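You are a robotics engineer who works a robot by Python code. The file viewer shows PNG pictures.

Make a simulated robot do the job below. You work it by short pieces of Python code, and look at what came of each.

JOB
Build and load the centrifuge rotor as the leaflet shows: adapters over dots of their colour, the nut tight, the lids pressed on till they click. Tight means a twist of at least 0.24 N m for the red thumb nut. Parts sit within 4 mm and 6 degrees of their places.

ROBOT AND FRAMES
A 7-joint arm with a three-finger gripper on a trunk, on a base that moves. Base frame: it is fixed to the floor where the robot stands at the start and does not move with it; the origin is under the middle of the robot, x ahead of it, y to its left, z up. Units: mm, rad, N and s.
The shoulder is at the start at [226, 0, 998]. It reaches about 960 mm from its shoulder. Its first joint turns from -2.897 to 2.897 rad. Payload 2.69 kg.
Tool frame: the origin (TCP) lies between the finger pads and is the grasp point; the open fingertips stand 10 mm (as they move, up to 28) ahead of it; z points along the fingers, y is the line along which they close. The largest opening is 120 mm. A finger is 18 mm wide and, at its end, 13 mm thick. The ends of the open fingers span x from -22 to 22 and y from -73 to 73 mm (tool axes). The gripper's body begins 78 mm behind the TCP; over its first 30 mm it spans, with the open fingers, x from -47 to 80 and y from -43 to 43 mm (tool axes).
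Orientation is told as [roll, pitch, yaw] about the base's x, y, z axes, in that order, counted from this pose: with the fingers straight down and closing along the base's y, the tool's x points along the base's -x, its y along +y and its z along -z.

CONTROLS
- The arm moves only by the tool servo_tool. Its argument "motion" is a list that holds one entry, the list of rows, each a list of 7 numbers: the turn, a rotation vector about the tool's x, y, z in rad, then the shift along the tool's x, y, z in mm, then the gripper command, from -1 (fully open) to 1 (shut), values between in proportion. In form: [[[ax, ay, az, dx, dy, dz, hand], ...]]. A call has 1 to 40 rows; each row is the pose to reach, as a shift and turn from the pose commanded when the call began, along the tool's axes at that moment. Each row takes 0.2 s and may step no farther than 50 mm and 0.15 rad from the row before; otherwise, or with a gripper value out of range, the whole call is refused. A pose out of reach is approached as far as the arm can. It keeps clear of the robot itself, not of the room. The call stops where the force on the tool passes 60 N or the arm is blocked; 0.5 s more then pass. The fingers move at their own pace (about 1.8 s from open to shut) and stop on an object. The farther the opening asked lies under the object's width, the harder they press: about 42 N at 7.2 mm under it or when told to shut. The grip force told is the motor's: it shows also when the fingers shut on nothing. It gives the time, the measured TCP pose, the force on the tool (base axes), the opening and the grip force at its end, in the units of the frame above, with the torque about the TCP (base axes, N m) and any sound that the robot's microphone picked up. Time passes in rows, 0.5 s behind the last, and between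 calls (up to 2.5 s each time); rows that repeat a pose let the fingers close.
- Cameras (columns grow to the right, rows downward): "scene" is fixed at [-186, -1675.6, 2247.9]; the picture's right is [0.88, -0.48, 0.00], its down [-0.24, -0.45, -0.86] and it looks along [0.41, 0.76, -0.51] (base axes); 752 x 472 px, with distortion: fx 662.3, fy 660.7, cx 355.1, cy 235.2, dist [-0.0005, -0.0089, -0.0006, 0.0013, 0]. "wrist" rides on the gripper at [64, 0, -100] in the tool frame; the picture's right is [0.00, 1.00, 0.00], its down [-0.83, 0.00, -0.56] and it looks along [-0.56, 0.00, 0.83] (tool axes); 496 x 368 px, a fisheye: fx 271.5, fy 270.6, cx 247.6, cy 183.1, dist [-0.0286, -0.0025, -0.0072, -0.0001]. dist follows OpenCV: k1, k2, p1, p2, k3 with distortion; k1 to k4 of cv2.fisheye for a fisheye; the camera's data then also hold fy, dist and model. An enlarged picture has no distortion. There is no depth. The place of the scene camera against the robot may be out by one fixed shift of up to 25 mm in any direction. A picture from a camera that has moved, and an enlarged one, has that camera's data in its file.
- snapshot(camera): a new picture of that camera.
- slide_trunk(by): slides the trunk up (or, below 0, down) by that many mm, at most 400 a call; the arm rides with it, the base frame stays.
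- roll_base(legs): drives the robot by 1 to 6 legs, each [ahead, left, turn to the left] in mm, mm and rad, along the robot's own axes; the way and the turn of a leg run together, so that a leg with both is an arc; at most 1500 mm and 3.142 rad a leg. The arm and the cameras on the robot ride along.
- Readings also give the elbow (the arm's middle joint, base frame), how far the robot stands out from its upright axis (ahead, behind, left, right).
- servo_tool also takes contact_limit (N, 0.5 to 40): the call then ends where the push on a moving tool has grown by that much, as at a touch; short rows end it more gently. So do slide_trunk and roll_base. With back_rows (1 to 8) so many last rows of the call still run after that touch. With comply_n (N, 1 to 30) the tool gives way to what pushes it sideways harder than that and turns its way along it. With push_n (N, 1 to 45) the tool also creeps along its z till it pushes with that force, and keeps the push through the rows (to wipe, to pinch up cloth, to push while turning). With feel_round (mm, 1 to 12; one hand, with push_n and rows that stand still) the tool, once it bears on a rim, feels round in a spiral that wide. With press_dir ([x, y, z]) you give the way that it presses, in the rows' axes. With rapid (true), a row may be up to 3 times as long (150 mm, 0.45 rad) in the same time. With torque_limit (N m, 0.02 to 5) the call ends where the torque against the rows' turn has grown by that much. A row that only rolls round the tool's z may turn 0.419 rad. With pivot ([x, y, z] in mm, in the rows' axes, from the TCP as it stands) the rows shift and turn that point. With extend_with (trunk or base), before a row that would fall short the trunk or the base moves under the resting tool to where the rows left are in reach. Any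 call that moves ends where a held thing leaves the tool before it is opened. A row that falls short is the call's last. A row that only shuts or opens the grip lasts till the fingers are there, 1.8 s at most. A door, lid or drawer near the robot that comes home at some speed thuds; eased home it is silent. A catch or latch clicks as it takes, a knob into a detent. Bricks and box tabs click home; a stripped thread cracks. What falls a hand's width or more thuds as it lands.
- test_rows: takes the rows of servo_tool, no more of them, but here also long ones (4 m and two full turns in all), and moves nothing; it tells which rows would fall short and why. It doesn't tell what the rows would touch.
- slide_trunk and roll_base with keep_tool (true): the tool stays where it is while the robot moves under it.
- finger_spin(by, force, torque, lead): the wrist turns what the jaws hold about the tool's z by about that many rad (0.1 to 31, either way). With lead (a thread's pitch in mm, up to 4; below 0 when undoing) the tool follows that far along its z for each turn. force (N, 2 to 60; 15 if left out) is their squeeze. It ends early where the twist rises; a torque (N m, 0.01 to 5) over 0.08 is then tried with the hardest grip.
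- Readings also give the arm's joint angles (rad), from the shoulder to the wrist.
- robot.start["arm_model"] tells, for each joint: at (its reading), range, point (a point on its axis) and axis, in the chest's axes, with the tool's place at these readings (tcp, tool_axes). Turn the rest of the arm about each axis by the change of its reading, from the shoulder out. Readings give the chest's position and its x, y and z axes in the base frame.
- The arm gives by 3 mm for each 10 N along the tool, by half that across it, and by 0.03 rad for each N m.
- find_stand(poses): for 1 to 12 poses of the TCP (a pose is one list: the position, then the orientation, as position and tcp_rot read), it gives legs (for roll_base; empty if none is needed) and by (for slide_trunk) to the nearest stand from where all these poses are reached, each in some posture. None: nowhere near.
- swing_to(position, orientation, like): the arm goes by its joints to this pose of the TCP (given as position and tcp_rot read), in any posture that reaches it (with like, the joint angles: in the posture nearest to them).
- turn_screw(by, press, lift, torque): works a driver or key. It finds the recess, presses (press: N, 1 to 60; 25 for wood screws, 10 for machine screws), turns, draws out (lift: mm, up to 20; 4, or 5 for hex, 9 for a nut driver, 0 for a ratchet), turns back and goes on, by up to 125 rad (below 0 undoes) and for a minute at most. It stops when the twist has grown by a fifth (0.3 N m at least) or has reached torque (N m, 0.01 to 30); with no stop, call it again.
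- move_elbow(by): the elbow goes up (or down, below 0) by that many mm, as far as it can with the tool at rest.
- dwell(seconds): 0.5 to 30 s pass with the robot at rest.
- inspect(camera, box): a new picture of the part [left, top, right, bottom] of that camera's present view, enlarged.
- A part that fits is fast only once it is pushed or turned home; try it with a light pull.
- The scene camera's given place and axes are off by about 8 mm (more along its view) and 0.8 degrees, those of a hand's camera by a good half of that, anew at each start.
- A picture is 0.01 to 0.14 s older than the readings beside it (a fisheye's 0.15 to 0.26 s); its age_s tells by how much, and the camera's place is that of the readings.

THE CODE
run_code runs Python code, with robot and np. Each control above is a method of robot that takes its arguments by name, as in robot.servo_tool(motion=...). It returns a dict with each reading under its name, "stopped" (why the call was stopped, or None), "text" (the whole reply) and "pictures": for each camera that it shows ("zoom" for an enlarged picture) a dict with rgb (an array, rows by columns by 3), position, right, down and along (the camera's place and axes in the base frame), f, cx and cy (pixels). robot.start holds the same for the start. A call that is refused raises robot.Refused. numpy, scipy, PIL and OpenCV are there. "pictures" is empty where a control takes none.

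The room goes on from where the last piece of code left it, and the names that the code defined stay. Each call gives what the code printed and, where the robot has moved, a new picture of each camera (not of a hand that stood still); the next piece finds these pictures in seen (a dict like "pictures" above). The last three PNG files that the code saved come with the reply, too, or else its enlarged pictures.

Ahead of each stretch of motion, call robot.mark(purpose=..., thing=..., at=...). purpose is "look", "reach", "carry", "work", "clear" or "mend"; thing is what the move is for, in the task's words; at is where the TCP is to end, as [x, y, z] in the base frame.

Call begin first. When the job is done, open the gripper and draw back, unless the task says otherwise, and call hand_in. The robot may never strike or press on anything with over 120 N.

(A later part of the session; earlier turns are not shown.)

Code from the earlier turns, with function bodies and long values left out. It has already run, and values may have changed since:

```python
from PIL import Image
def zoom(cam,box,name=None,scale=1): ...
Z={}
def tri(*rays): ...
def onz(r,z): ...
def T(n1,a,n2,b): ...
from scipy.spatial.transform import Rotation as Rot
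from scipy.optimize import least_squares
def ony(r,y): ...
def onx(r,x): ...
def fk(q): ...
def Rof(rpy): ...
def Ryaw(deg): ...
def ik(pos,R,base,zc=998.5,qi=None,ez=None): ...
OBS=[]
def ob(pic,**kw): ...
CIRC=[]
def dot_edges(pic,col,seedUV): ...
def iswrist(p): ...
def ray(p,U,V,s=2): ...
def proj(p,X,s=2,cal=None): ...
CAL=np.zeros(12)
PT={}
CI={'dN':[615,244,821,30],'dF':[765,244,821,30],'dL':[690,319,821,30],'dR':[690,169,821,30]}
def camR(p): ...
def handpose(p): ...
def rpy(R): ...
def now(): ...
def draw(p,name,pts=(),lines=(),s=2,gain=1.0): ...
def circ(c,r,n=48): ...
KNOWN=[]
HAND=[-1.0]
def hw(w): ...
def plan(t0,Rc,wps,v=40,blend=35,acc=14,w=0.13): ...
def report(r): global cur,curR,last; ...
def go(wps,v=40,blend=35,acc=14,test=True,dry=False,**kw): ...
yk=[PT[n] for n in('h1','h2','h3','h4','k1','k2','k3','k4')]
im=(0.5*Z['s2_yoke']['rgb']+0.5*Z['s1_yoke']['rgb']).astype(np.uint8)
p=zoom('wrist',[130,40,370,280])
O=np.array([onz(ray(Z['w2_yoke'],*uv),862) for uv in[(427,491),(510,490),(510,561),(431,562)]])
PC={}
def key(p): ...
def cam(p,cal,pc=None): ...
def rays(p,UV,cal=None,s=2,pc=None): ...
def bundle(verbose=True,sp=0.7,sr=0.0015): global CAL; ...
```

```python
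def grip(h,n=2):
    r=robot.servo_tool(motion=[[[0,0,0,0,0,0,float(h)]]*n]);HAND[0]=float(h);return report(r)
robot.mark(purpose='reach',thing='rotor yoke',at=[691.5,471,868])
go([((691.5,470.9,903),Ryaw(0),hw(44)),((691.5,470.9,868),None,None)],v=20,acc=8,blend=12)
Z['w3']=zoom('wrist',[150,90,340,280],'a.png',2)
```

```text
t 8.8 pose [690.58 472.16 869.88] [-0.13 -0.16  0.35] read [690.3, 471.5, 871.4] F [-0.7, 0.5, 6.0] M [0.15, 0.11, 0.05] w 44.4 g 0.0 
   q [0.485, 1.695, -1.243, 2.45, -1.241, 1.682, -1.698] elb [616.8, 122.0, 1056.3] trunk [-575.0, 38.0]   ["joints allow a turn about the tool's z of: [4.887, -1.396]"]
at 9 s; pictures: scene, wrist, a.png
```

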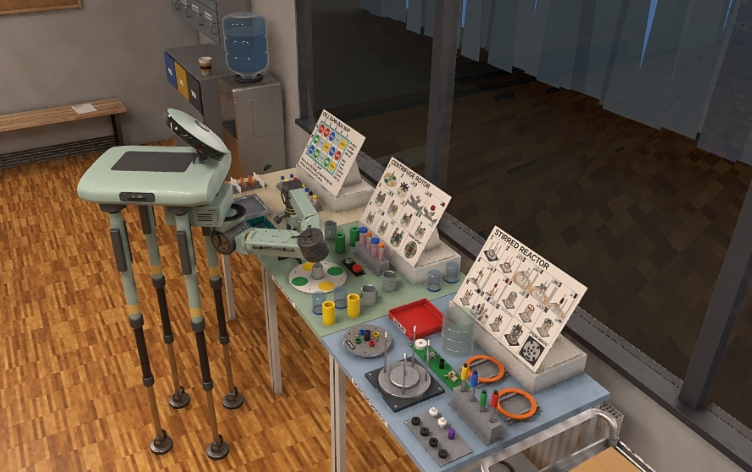

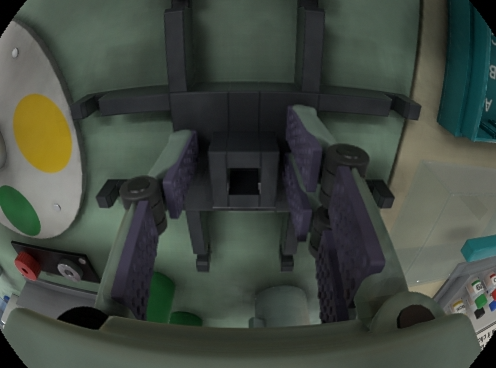

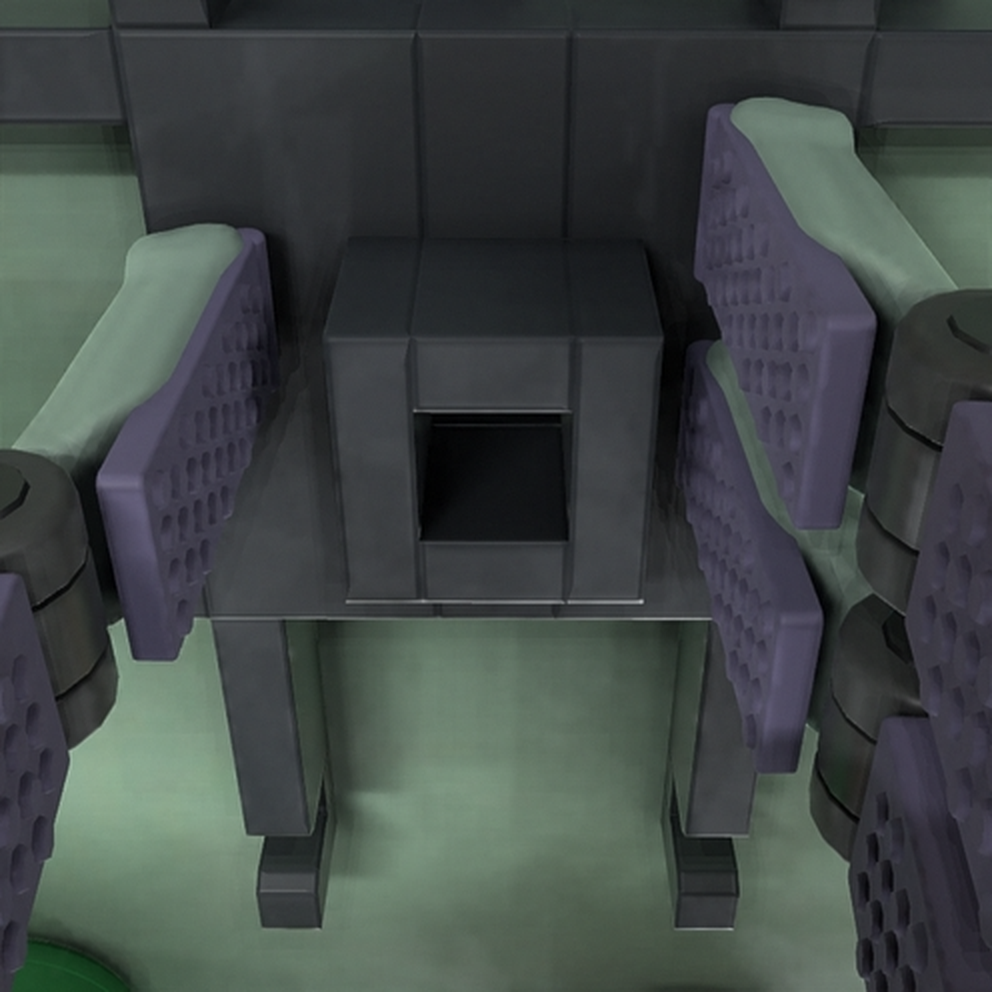

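```python
def tray(p,U,V):
    t,R=handpose(p);o,d=rays(p,[U,V],pc={});return R.T@(o-t),R.T@d[0]
p=Z['w3']
for z in (4,6,8,10,12):
    H=np.array([onz(tray(p,*uv),z) for uv in[(325,337),(663,336),(643,601),(346,601)]]);print(z,H.mean(0),np.linalg.norm(H-np.roll(H,1,0),axis=1))
for z in (26,28,30,32):
    print(z,[onz(tray(p,*uv),z) for uv in[(350,238),(644,238),(112,28),(877,30),(212,617)]])
print('tips',ony(tray(p,264,230),-22.2),ony(tray(p,708,105),22.2),ony(tray(p,686,345),22.2))
print(robot.dwell(seconds=0.5)['text'])
```

```text
4 [-5.66  1.3   4.  ] [29.46 29.49 29.59 29.71]
6 [-6.98  1.28  6.  ] [30.05 30.08 30.19 30.31]
8 [-8.3   1.26  8.  ] [30.64 30.67 30.78 30.9 ]
10 [-9.62  1.24 10.  ] [31.23 31.26 31.37 31.49]
12 [-10.94   1.22  12.  ] [31.82 31.85 31.96 32.09]
26 [array([  9.  , -13.44,  26.  ]), array([ 9.02, 16.43, 26.  ]), array([ 29.67, -34.05,  26.  ]), array([29.59, 36.82, 26.  ]), array([-40.67, -33.74,  26.  ])]
28 [array([  8.15, -13.7 ,  28.  ]), array([ 8.18, 16.66, 28.  ]), array([ 29.17, -34.65,  28.  ]), array([29.09, 37.38, 28.  ]), array([-42.33, -34.33,  28.  ])]
30 [array([  7.31, -13.95,  30.  ]), array([ 7.34, 16.89, 30.  ]), array([ 28.66, -35.24,  30.  ]), array([28.59, 37.95, 30.  ]), array([-43.98, -34.92,  30.  ])]
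32 [array([  6.47, -14.21,  32.  ]), array([ 6.5 , 17.12, 32.  ]), array([ 28.16, -35.84,  32.  ]), array([28.08, 38.51, 32.  ]), array([-45.64, -35.52,  32.  ])]
tips [  9.59 -22.2   26.63] [21.7  22.2  28.87] [-4.95 22.2  29.45]
t: 9.3
position: [690.3, 471.5, 871.3]
tcp_rot: [0.0, -0.001, 0.007]
force: [-1.5, -0.9, 5.8]
mean force: [-0.31, -0.9, 5.81]
torque: [0.13, 0.1, 0.03]
width: 44.4
grip_force: 0.1
joint angles: [0.487, 1.693, -1.241, 2.452, -1.239, 1.681, -1.7]
elbow: [613.3, 123.5, 1052.9]
trunk travel left (down, up): [-575.0, 38.0]
robot x, y, heading: [212.1, 533.1, -0.554]
stands out: [628.0, 306.0, 306.0, 306.0]
chest position: [319.6, 466.0, 999.4]
chest axes: [[0.8503, -0.5263, 0.0002], [0.5263, 0.8503, 0.0002], [-0.0003, 0.0, 1.0]]
at 9 s; pictures: scene, wrist
```

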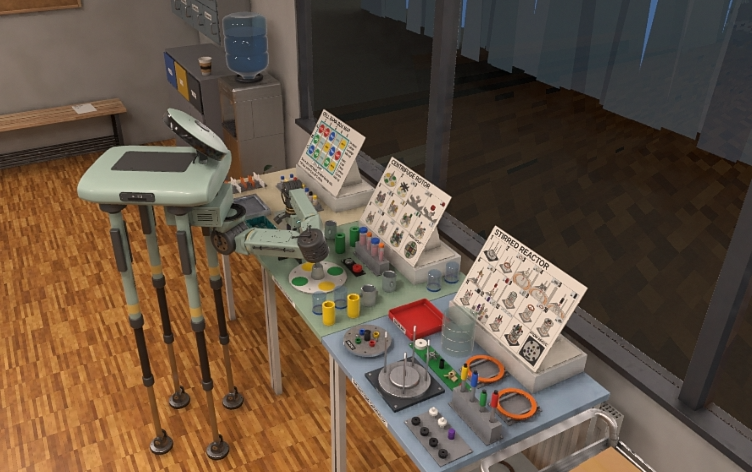

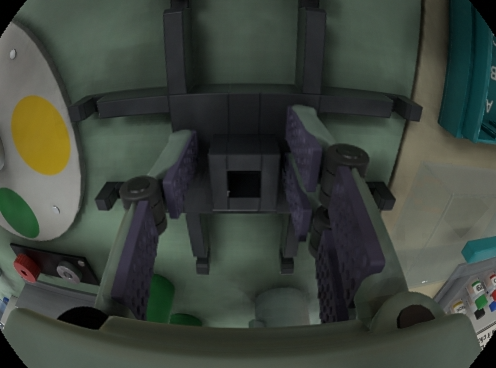

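```python
Z['w3']=zoom('wrist',[150,90,340,280],'a.png',2);print(handpose(Z['w3'])[0],rpy(handpose(Z['w3'])[1]))
Z['s3_yoke']=zoom('scene',[258,228,330,275])
im=(0.5*Z['s2_yoke']['rgb']+0.5*Z['s3_yoke']['rgb']).astype(np.uint8)
Image.fromarray(im).resize((1504,944),Image.LANCZOS).save('b.png')
Z['w3_plate']=zoom('wrist',[0,70,130,290])
draw(Z['w3_plate'],'c.png',pts=[PT[n] for n in('rB','rD','nut','wpin','pr1')],lines=[circ(CI[n][:3],32) for n in ('dL','dF')])
```

```text
[690.27 471.2  870.78] [ 0.09 -0.16  0.3 ]
at 9 s; pictures: a.png, b.png, c.png
```

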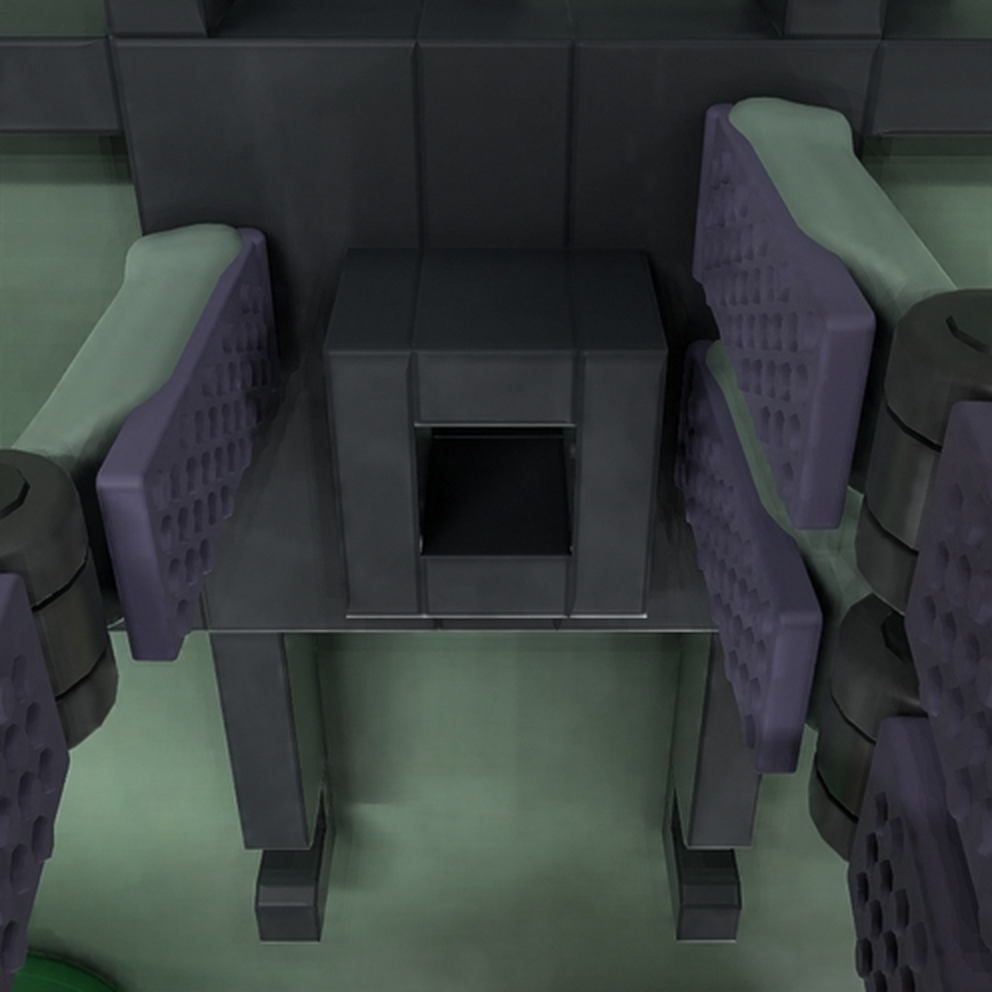

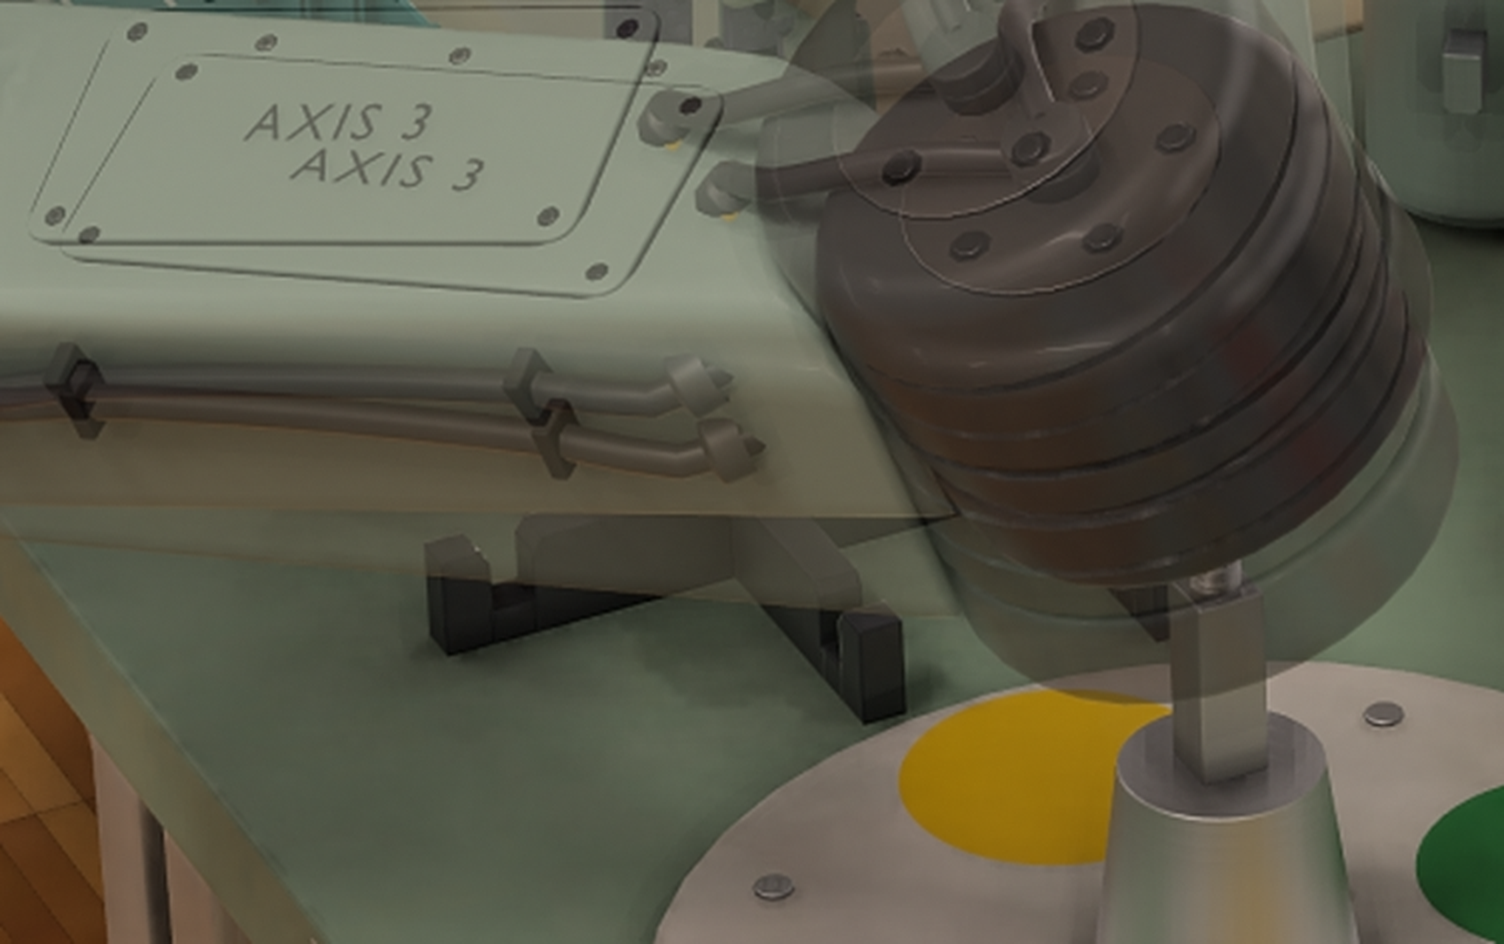

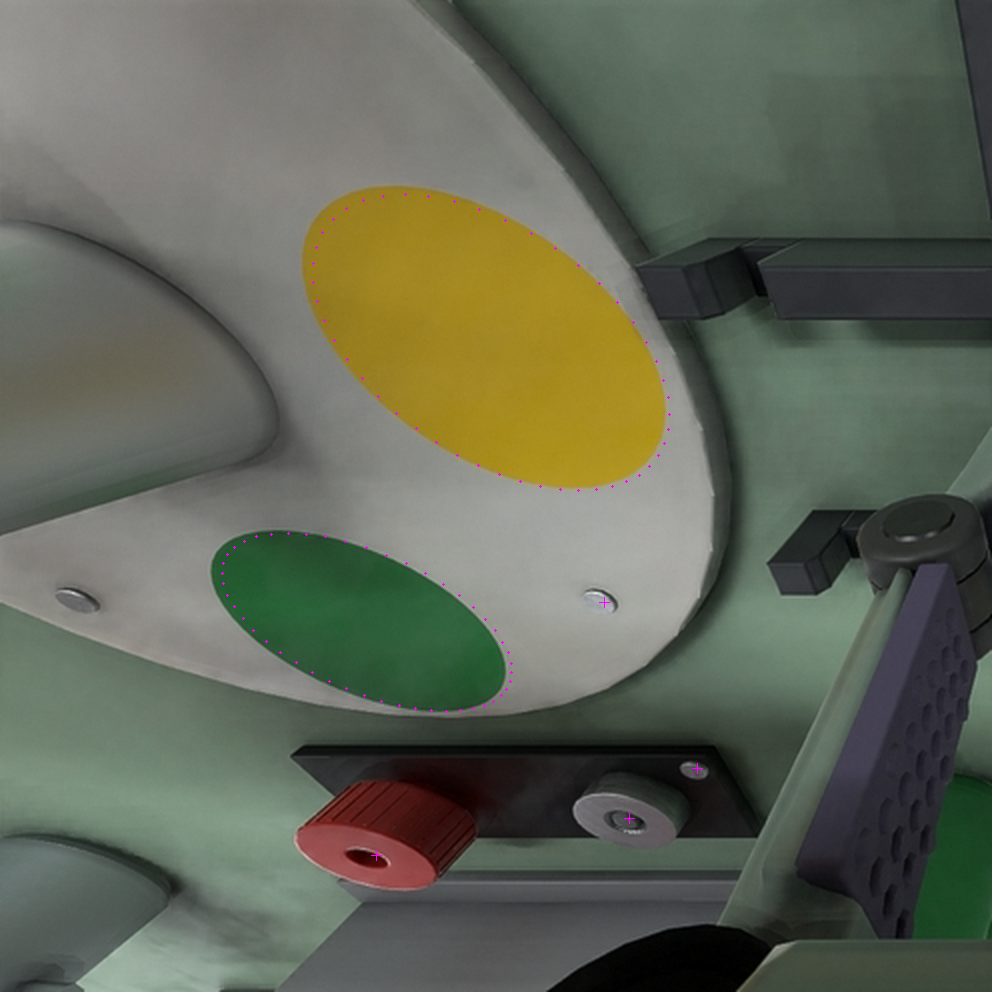

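```python
OBS[:]=[o for o in OBS if o[0]!='w2_plate'];CIRC[:]=[c for c in CIRC if c[0]!='w2_plate']
ob('w3_plate',rC=(76,599),rD=(599,600),nut=(368,857),wpin=(625,821),pr1=(694,769))
for n,c,s in [('dL','y',(485,337)),('dF','g',(360,620))]: CIRC.append(('w3_plate',n,dot_edges('w3_plate',c,s)))
bundle(2,sp=0.4,sr=0.001)
p=Z['w3']
for z in (4,6,8):
    H=np.array([onz(tray(p,*uv),z) for uv in[(326,350),(667,350),(646,616),(347,616)]]);print(z,H.mean(0),np.linalg.norm(H-np.roll(H,1,0),axis=1))
print('shift',onz(ray(Z['s3_yoke'],448,655),820)-onz(ray(Z['s1_yoke'],311,694),820))
```

```text
wrist [3.14 0.96 4.78] [2.32 2.73 3.52] sd [0.38 0.32 0.66] [1.02 1.16 1.51]
scene [ -1.17   9.28 -15.97] [ 7.44 -0.94 -2.5 ]
pose w_base [ 0.03  0.13 -0.21] [ 0.19 -0.02 -0.8 ]
pose w1_plate [-0.66  0.    0.18] [ 0.08  0.79 -0.29]
pose w3_plate [ 0.61 -0.13  0.02] [-0.06 -0.67  1.02]
h1 [655.26 455.86 863.45] [0.6  0.48 0.83]
h2 [655.45 486.55 863.44] [0.62 0.49 0.84]
h3 [685.8  486.04 864.12] [0.63 0.49 0.84]
h4 [685.86 455.59 863.88] [0.63 0.49 0.84]
k1 [634.01 434.07 840.53] [0.6  0.49 0.85]
k2 [633.24 507.92 840.54] [0.64 0.52 0.89]
k3 [707.03 507.82 840.93] [0.67 0.5  0.87]
k4 [707.88 433.86 840.89] [0.65 0.52 0.86]
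lb1 [988.43  43.29 893.46] [1.1  0.95 0.89]
lb2 [986.66 462.13 893.65] [0.97 0.7  0.87]
nut [840.41 214.28 843.81] [0.8  0.66 0.85]
o1 [662.79 463.29 864.1 ] [0.61 0.51 0.86]
o2 [662.98 478.09 863.8 ] [0.62 0.51 0.86]
o3 [678.1  478.24 864.06] [0.63 0.51 0.86]
o4 [677.87 463.39 864.3 ] [0.62 0.51 0.86]
pr1 [823.85 308.12 824.64] [0.75 0.58 0.86]
pr2 [856.59 189.68 825.1 ] [0.89 0.72 0.92]
rA [619.79 183.06 827.52] [0.67 0.62 0.87]
rB [619.6  314.95 827.68] [0.59 0.52 0.84]
rC [751.61 182.94 827.61] [0.74 0.65 0.86]
rD [751.42 315.03 827.5 ] [0.66 0.54 0.84]
rack [895.69 342.66 825.01] [0.91 0.69 0.95]
tip [686.07 248.99 937.34] [0.71 0.58 0.82]
wpin [840.2  284.   831.61] [0.78 0.61 0.86]
dF [761.74 248.96 827.22  31.8 ]
dL [685.61 324.83 827.22  31.89]
dN [609.83 248.78 827.23  31.79]
dR [685.82 172.91 827.22  31.9 ]
[('s1_yoke', 'k1', 0.37), ('s1_yoke', 'k2', 0.39), ('s_back', 'lb2', 0.58), ('s_base', 'wpin', 0.55), ('s_base', 'rack', 0.38), ('s_right', 'lb1', 0.37), ('w1_yoke', 'k1', 0.4), ('w1_yoke', 'k2', 0.4), ('w1_yoke', 'k4', 0.47), ('w3_plate', 'wpin', 0.37), ('w_base', 'rD', 0.55), ('w_base', 'rack', 0.42), ('w_right', 'lb2', 0.62), ('w_yoke', 'k4', 0.41), ('fL', 'known', 0.6)]
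4 [-7.32  1.33  4.  ] [30.13 29.98 30.17 30.19]
6 [-8.67  1.32  6.  ] [30.73 30.57 30.77 30.79]
8 [-10.02   1.31   8.  ] [31.33 31.17 31.37 31.39]
shift [29.72  0.59  0.  ]
at 9 s; pictures: none, as the robot has not moved
```

```python
def rel(steps,**kw):
    """steps: (world shift, hand)"""
    t0,Rc=now();rows=[list(map(float,np.r_[0,0,0,Rc.T@np.array(d,float),h])) for d,h in steps]
    r=robot.servo_tool(motion=[rows],**kw);HAND[0]=rows[-1][6];return report(r)
robot.mark(purpose='reach',thing='rotor yoke',at=[699.5,472.3,873.5])
h=HAND[0]
rel([((0,0,5.5),h),((4,0.5,6),h),((8.8,1.1,5.5),h),((8.8,1.1,5.5),1),((8.8,1.1,5.5),1)])
Z['w4']=zoom('wrist',[150,90,340,280],'a.png',2)
```

```text
t 11.4 pose [700.59 473.86 874.18] [-0.26 -0.17  0.36] read [700.7, 472.6, 874.4] F [0.0, 1.1, 0.3] M [-0.34, 0.05, -0.02] w 31.3 g 41.8 
   q [0.471, 1.7, -1.243, 2.421, -1.241, 1.688, -1.712] elb [620.6, 126.5, 1057.3] trunk [-575.0, 38.0]   ['mean force: [0.04, 0.29, 0.16]', "joints allow a turn about the tool's z of: [4.887, -1.396]"]
at 11 s; pictures: scene, wrist, a.png
```

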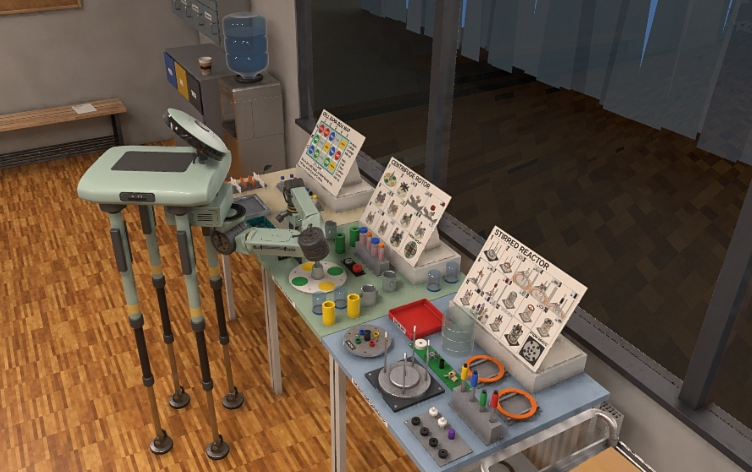

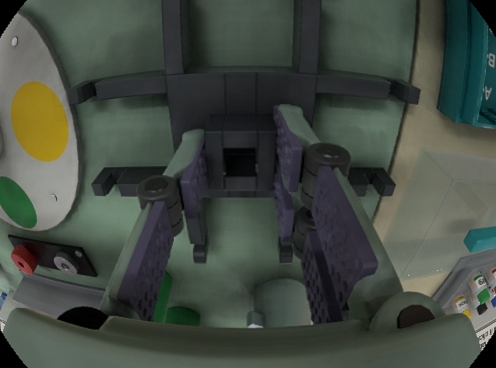

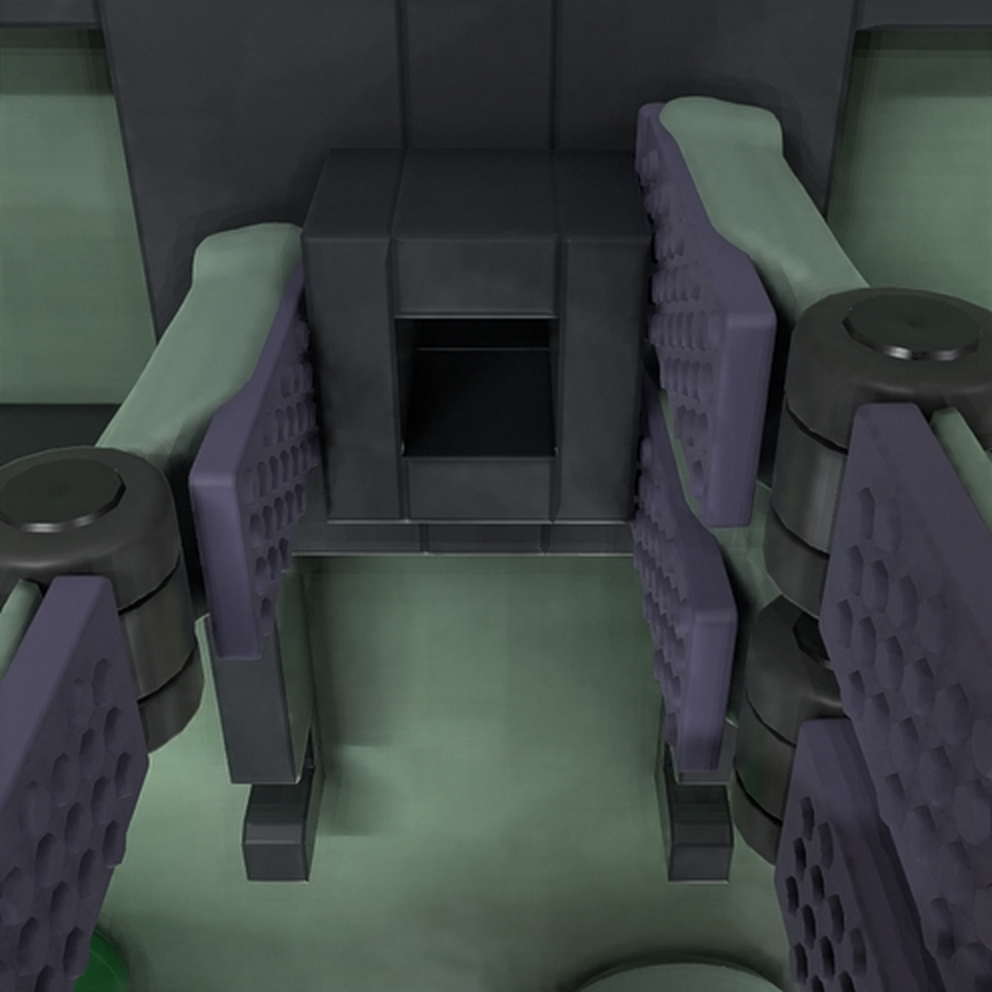

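```python
def go(wps,v=40,blend=35,acc=14,test=True,dry=False,settle=0,tail=(),**kw):
    t0,Rc=now();rows=plan(t0,Rc,wps,v,blend,acc)
    rows+= [rows[-1]]*settle
    for h in tail: rows.append(rows[-1][:6]+[float(h)])
    assert len(rows)<=40,len(rows)
    if test or dry:
        tr=robot.test_rows(motion=[rows])
        if dry: print(len(rows),tr['text']);return
        if 'every row is in reach' not in tr['text']: raise Exception('TEST: '+tr['text'])
    r=robot.servo_tool(motion=[rows],**kw);HAND[0]=rows[-1][6]
    return report(r)
robot.mark(purpose='carry',thing='rotor yoke',at=[686.5,249,997])
go([((700,473,940),None,None),((695,390,1008),None,None),((686.5,249,1008),Ryaw(0),None),((686.5,249,997),None,None)],v=35,blend=40,settle=2)
Z['w5']=zoom('wrist',[150,90,340,280],'a.png',2)
Z['w5w']=zoom('wrist',[110,0,390,280],'b.png',2)
Z['s5']=zoom('scene',[283,225,360,285],'c.png',2)
```

```text
t 14.3 pose [685.64 248.82 995.12] [ 0.11 -0.19 -0.06] read [685.7, 248.7, 995.5] F [-0.8, -0.2, -4.8] M [0.02, -0.01, 0.02] w 31.3 g 41.2 
   q [1.152, 1.864, -1.011, 2.168, -0.997, 1.827, -2.517] elb [389.3, 73.2, 1117.9] trunk [-575.0, 38.0]   ['mean force: [-0.02, 0.37, -5.96]', "joints allow a turn about the tool's z of: [0.873, -0.524]"]
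at 14 s; pictures: scene, wrist, a.png, b.png, c.png
```

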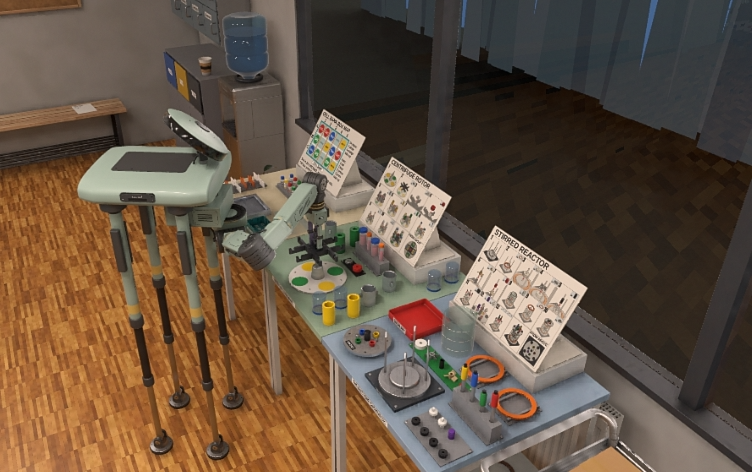

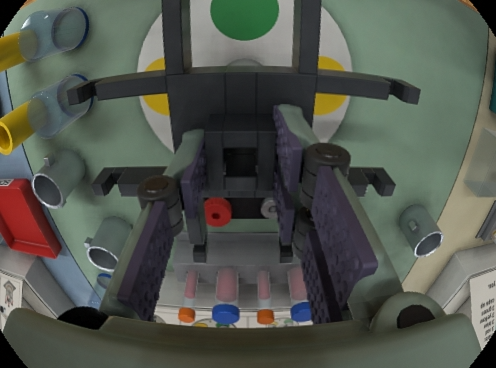

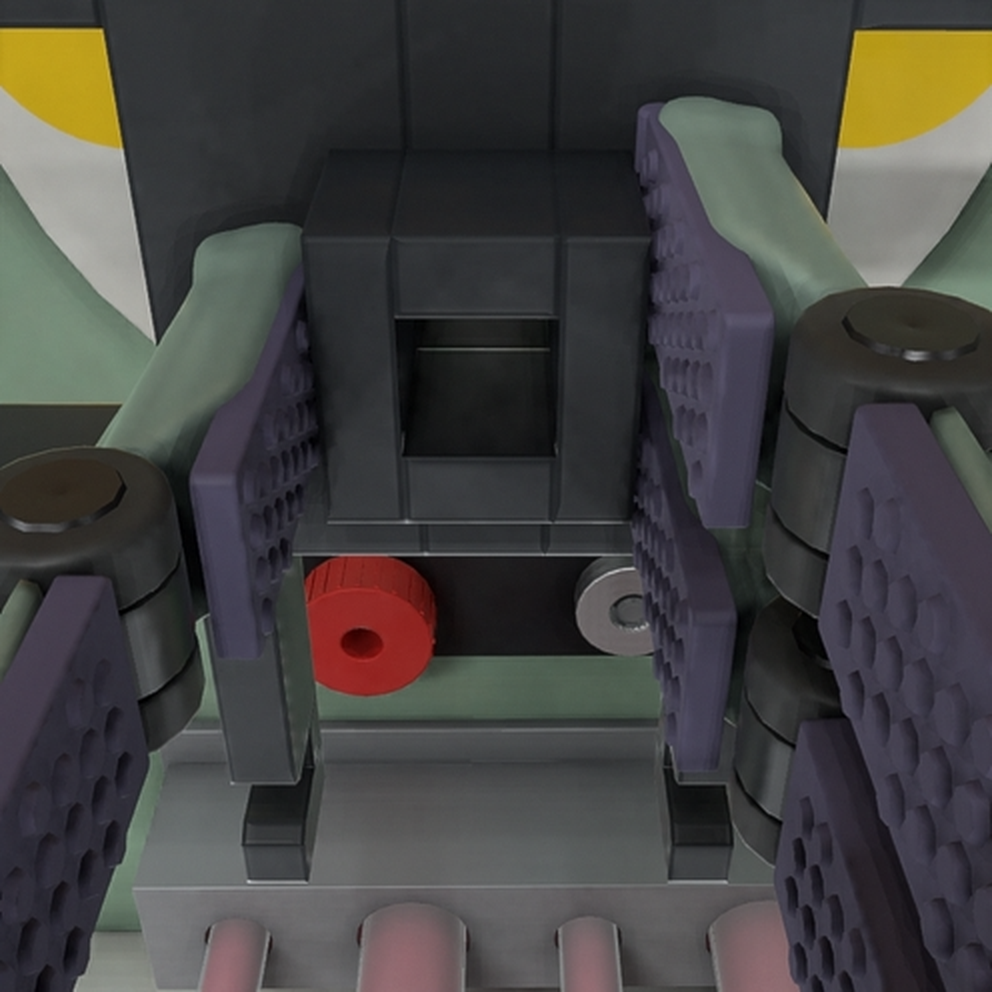

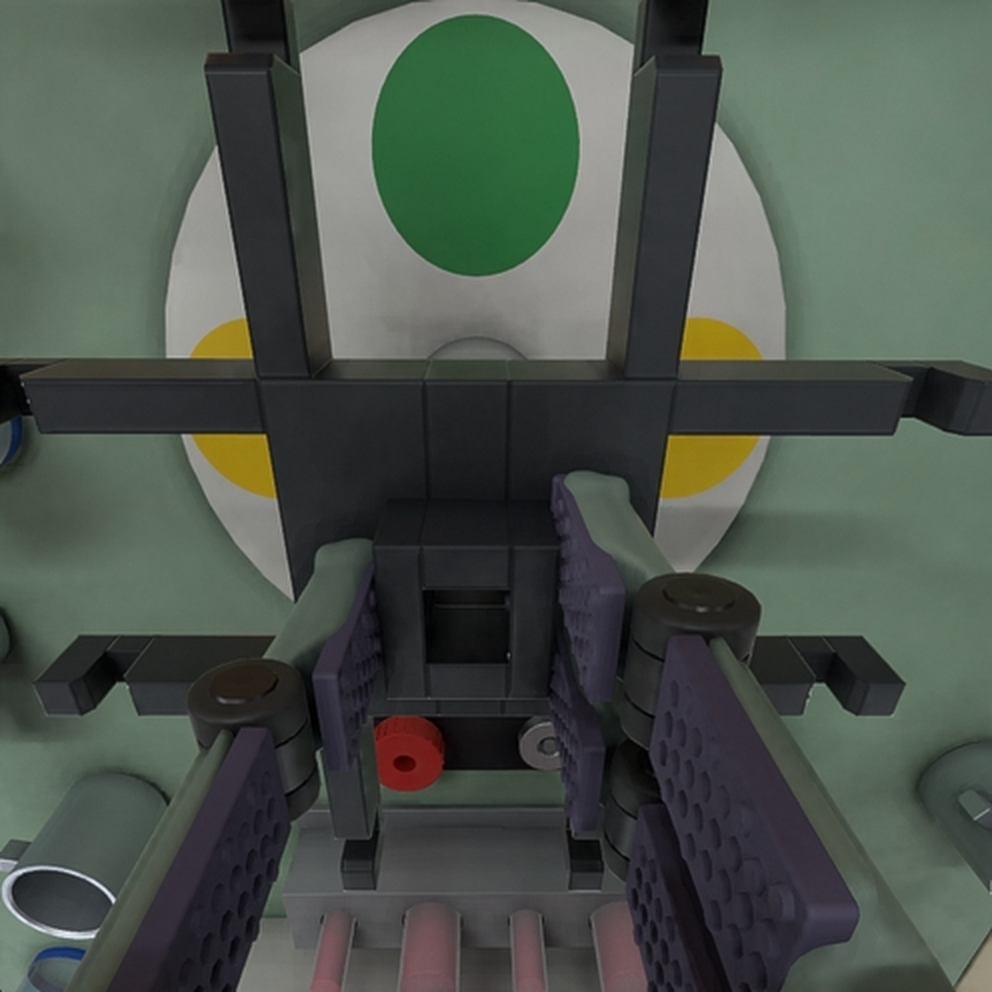

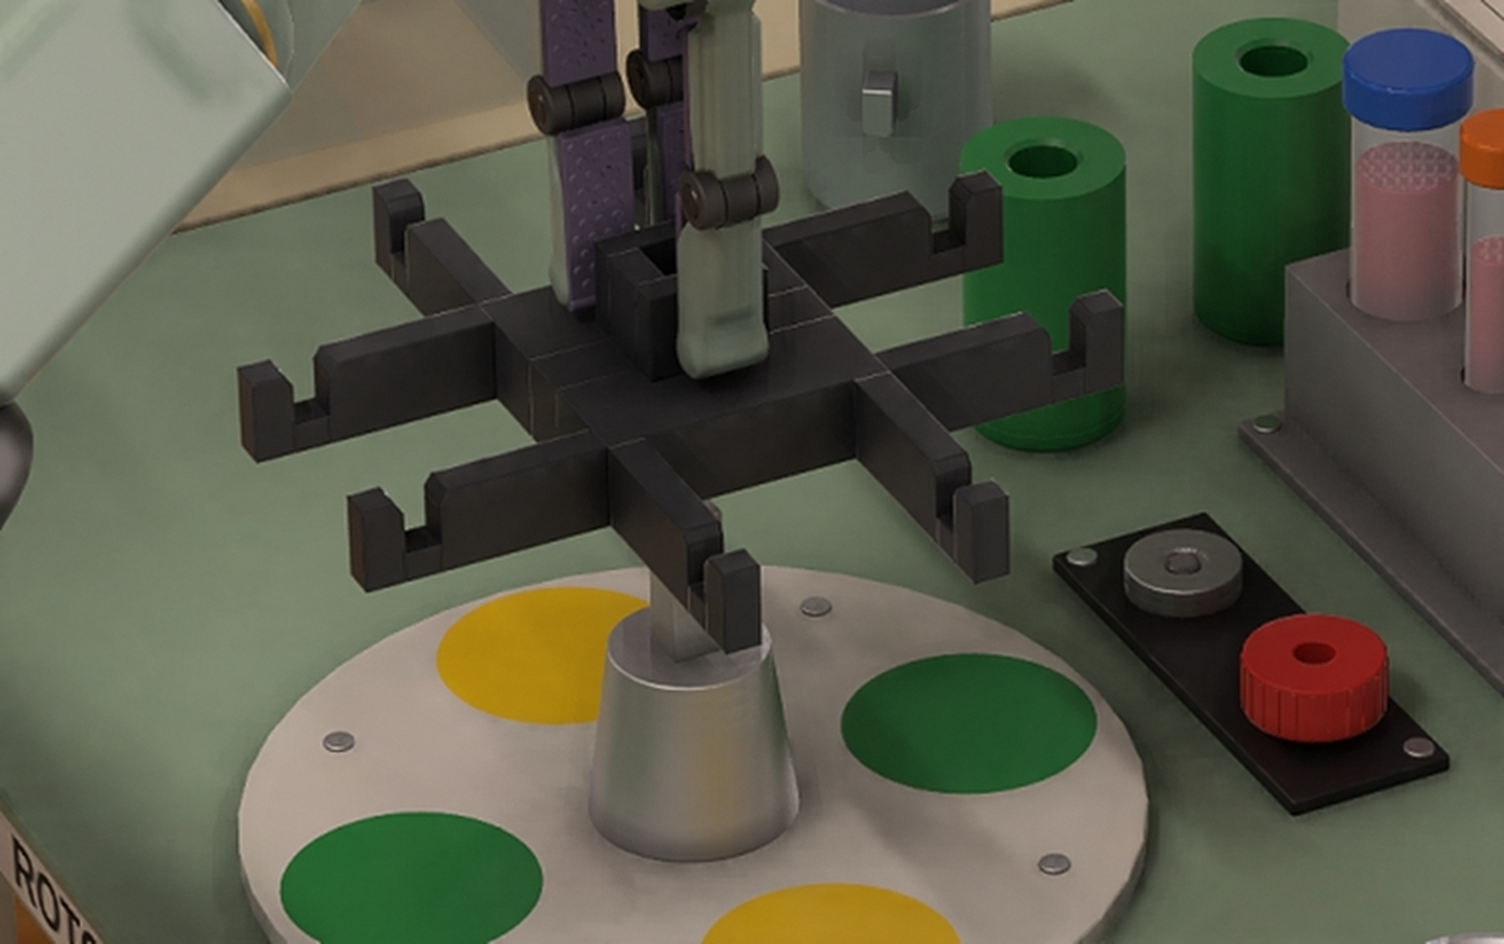

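```python
CIRC.append(('w5w','dN',dot_edges('w5w','g',(475,145))))
ob('w5',nut=(360,643),wpin=(629,608),y_h1=(302,237),y_h2=(653,237),y_a=(246,881),y_b=(305,881),y_c=(672,881),y_d=(728,881))
ob('w5w',y_k1=(257,379),y_k2=(677,380))
ob('s5',y_k1=(609,447),y_k2=(479,303),y_h1=(648,293),y_h2=(594,241),y_a=(1122,307),y_b=(1106,290),y_c=(1001,188),y_d=(985,171),rB=(338,740),rD=(815,605),rC=(1054,863))
bundle(2,sp=0.4,sr=0.001)
C0=np.mean([CI[n][:3] for n in('dN','dF','dL','dR')],0);print('centre',C0)
zt=(PT['y_h1'][2]+PT['y_h2'][2])/2
H=np.array([onz(ray(Z['w5'],*uv),zt) for uv in[(302,237),(653,237),(635,521),(327,521)]]);print(H,H.mean(0),np.linalg.norm(H-np.roll(H,1,0),axis=1))
O=np.array([onz(ray(Z['w5'],*uv),zt) for uv in[(395,318),(558,318),(557,456),(404,456)]]);print(O,O.mean(0))
print('shaft',[T('w_base',a,'s_base',b)[0] for a,b in[((465,685),(612,289)),((526,683),(586,264)),((467,725),(659,279))]])
```

```text
wrist [3.07 0.96 4.81] [2.24 2.96 3.61] sd [0.38 0.31 0.66] [0.9  1.15 1.43]
scene [ -3.97   7.67 -15.48] [ 6.87 -0.06 -2.32]
pose w_base [-0.03  0.39 -0.33] [ 0.37  0.16 -1.09]
pose w1_plate [-0.93 -0.03  0.15] [ 0.21  0.93 -0.67]
pose w3_plate [ 0.32 -0.06  0.06] [-0.28 -0.65  0.71]
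pose w5 [ 0.38 -0.27  0.1 ] [-0.03 -0.39  0.83]
h1 [654.92 455.97 863.67] [0.55 0.47 0.77]
h2 [655.13 486.63 863.66] [0.57 0.47 0.78]
h3 [685.46 486.1  864.33] [0.58 0.47 0.78]
h4 [685.5  455.69 864.1 ] [0.57 0.46 0.77]
k1 [633.67 434.21 840.76] [0.55 0.47 0.78]
k2 [632.93 507.99 840.74] [0.61 0.51 0.82]
k3 [706.69 507.87 841.14] [0.61 0.48 0.8 ]
k4 [707.5  433.97 841.11] [0.58 0.49 0.79]
lb1 [987.77  43.63 893.53] [0.9  0.81 0.81]
lb2 [986.22 462.11 893.74] [0.82 0.66 0.8 ]
nut [839.85 214.5  843.96] [0.66 0.57 0.77]
o1 [662.44 463.39 864.31] [0.56 0.49 0.79]
o2 [662.64 478.18 864.01] [0.57 0.49 0.79]
o3 [677.75 478.32 864.26] [0.58 0.49 0.8 ]
o4 [677.51 463.48 864.51] [0.57 0.49 0.79]
pr1 [823.35 308.29 824.82] [0.62 0.52 0.77]
pr2 [856.09 189.99 825.23] [0.75 0.63 0.84]
rA [619.36 183.47 827.76] [0.59 0.55 0.79]
rB [619.2  315.23 827.96] [0.51 0.49 0.76]
rC [751.1  183.31 827.84] [0.61 0.55 0.77]
rD [750.94 315.27 827.76] [0.55 0.48 0.75]
rack [895.29 342.85 825.1 ] [0.78 0.64 0.88]
tip [685.54 249.25 937.6 ] [0.6  0.53 0.75]
wpin [839.63 284.05 831.64] [0.64 0.54 0.78]
y_a [785.25 211.11 961.82] [0.69 0.57 0.77]
y_b [785.55 220.11 961.68] [0.69 0.57 0.77]
y_c [785.94 276.52 961.2 ] [0.72 0.59 0.82]
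y_d [785.86 285.15 961.48] [0.72 0.6  0.81]
y_h1 [670.06 232.96 986.44] [0.6  0.53 0.8 ]
y_h2 [670.58 263.87 984.55] [0.6  0.56 0.84]
y_k1 [649.05 211.28 961.72] [0.58 0.54 0.78]
y_k2 [649.06 285.08 962.1 ] [0.57 0.59 0.87]
dF [761.24 249.24 827.44  31.77]
dL [685.21 325.05 827.44  31.86]
dN [609.46 249.14 827.44  31.73]
dR [685.33 173.3  827.44  31.87]
[('s1_yoke', 'h2', 0.37), ('s1_yoke', 'k2', 0.39), ('s5', 'y_c', 0.36), ('s_back', 'lb2', 0.56), ('s_base', 'wpin', 0.72), ('s_base', 'rack', 0.4), ('w1_yoke', 'k1', 0.39), ('w1_yoke', 'k2', 0.41), ('w1_yoke', 'k4', 0.47), ('w3_plate', 'wpin', 0.51), ('w5', 'wpin', 0.95), ('w5', 'y_c', 0.4), ('w_base', 'rD', 0.58), ('w_base', 'rack', 0.44), ('w_right', 'lb2', 0.66), ('w_yoke', 'k4', 0.42), ('fL', 'known', 0.61)]
centre [685.31 249.18 827.44]
[[670.18 232.85 985.5 ]
 [670.16 263.75 985.5 ]
 [700.88 263.92 985.5 ]
 [700.85 232.69 985.5 ]] [685.52 248.3  985.5 ] [30.67 30.9  30.72 31.23]
[[678.07 240.65 985.5 ]
 [678.07 255.56 985.5 ]
 [693.05 255.82 985.5 ]
 [693.04 240.83 985.5 ]] [685.56 248.22 985.5 ]
shaft [array([679.56, 242.61, 913.45]), array([679.12, 256.24, 913.22]), array([692.4 , 242.64, 913.05])]
at 14 s; pictures: none, as the robot has not moved
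```

```python
robot.mark(purpose='carry',thing='rotor yoke',at=[685.7,249.8,928])
h=HAND[0]
rel([((0.1,1.0,-3),h)]+[((0.1,1.0,-z),h) for z in (8,13,18,23,27,31,35,40,45,50,55,60,64,67,70,72)],contact_limit=9)
Z['s6']=zoom('scene',[283,225,360,285],'c.png',2)
```

```text
t 18.4 pose [686.15 249.53 930.72] [-0.03 -0.2  -0.11] read [685.8, 250.6, 929.0] F [0.8, 0.7, -2.0] M [-0.06, -0.01, 0.02] w 31.3 g 41.9 
   q [1.168, 1.782, -1.143, 2.285, -1.129, 1.738, -2.492] elb [385.0, 61.8, 1086.8] trunk [-576.0, 37.0] STOP stopped in row 17: the force on the tool changed by as much as was asked; the commanded pose now lies on the row's line, as far along as the tool got ["joints allow a turn about the tool's z of: [1.396, -0.524]", "stopped in row 17: the force on the tool changed by as much as was asked; the commanded pose now lies on the row's line, as far along as the tool got"]
at 18 s; pictures: scene, wrist, c.png
```

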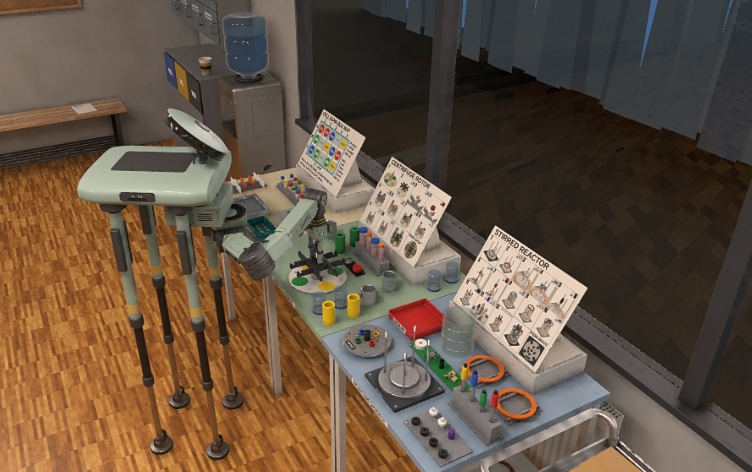

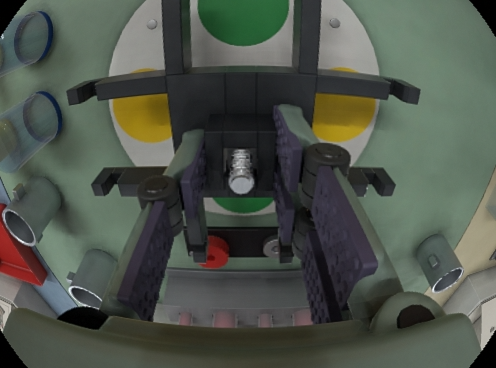

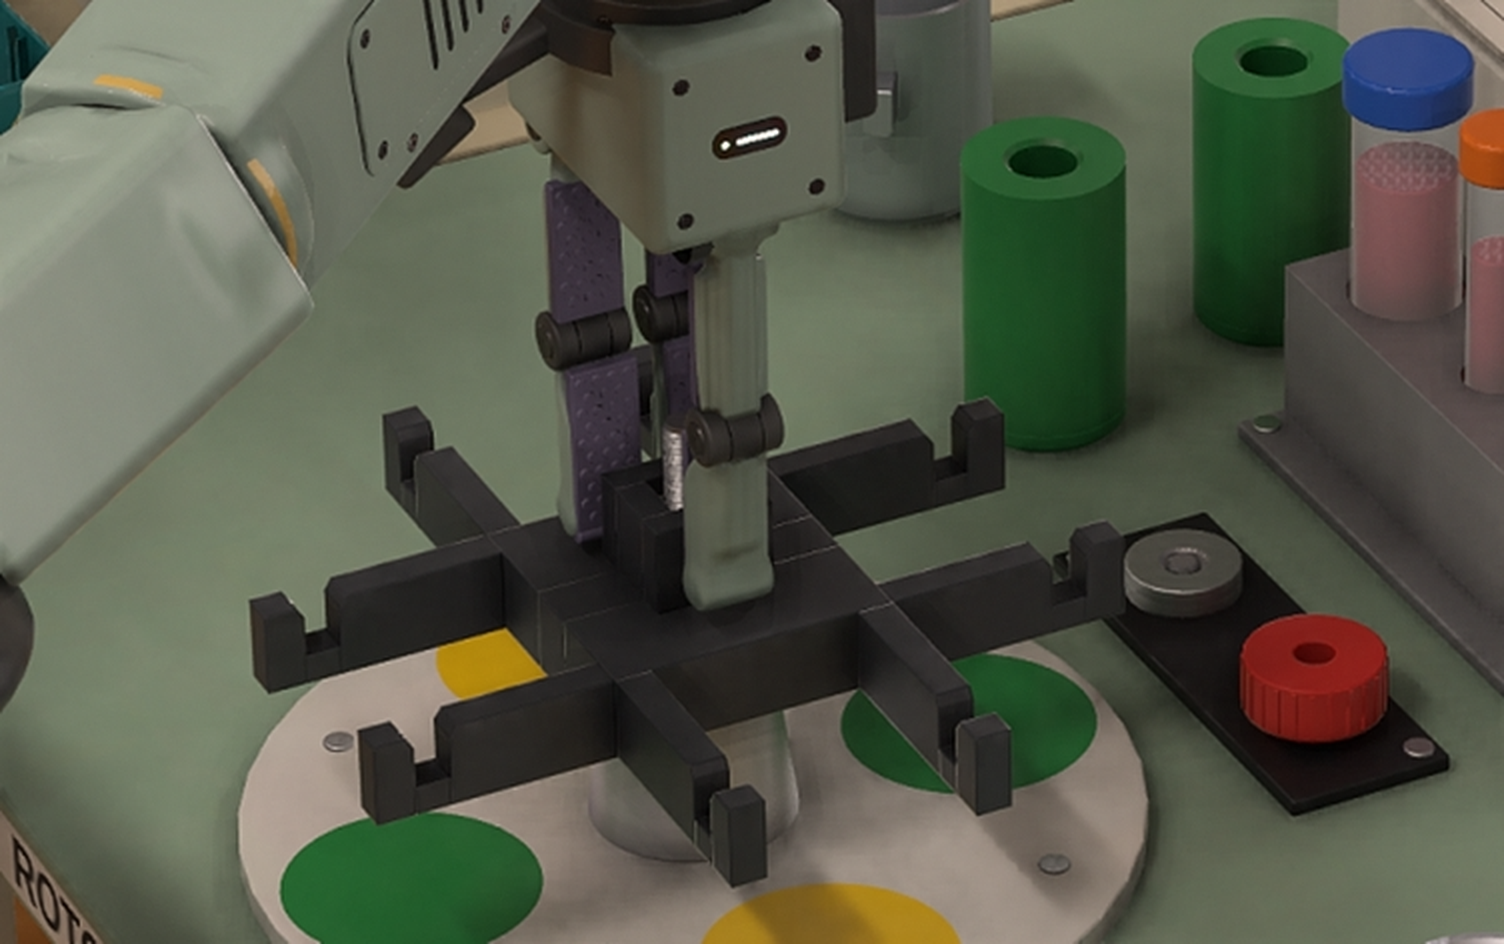

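```python
def onvert(r,xy):
    o,d=r;t=((np.array(xy)-o[:2])@d[:2])/(d[:2]@d[:2]);return o+t*d
k1=[649.1,212.3]
print('k1 top/bottom now',onvert(ray(Z['s6'],616,680),k1),onvert(ray(Z['s6'],617,756),k1))
print('k1 top/bottom before',onvert(ray(Z['s5'],609,447),[649,211.3]),onvert(ray(Z['s5'],609,523),[649,211.3]))
print('cone top',T('w_base',(499,574),'s_base',(627,408)))
wp=PT['wpin'];nt=PT['nut']
print('washer top near edge',[onvert(ray(Z['s_base'],*uv),wp[:2]) for uv in[(1064,328),(1181,328),(1064,350),(1181,350)]])
print('nut',[onvert(ray(Z['s_base'],*uv),nt[:2]) for uv in[(1179,417),(1327,417),(1179,466),(1327,466)]])
print('mount plate',T('w_base',(293,771),'s_base',(1232,570)),T('w_base',(727,769),'s_base',(991,319)))
draw(Z['s_base'],'a.png',lines=[circ([wp[0],wp[1],831.5],13),circ([wp[0],wp[1],824.5],13),circ(nt,16),circ(nt-[0,0,14],16),circ([685.5,249.2,875],18)])
Z['w6']=zoom('wrist',[150,90,340,280],'b.png',2)
```

```text
k1 top/bottom now [649.21 212.25 895.79] [648.83 212.42 874.1 ]
k1 top/bottom before [649.12 211.25 961.75] [648.53 211.51 940.65]
cone top (array([685.5 , 249.34, 873.59]), [0.37311445998783643, 0.3731144599878174])
washer top near edge [array([826.99, 290.59, 831.46]), array([853.3 , 276.74, 831.35]), array([826.96, 290.61, 824.84]), array([853.3 , 276.74, 824.72])]
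nut [array([823.99, 222.97, 844.12]), array([856.26, 205.37, 844.32]), array([823.99, 222.97, 829.59]), array([856.35, 205.32, 829.8 ])]
mount plate (array([818.53, 185.26, 822.21]), [0.2340733437785551, 0.23407334377863181]) (array([817.84, 314.15, 822.98]), [0.6851174235212061, 0.6851174235212913])
at 18 s; pictures: a.png, b.png
```

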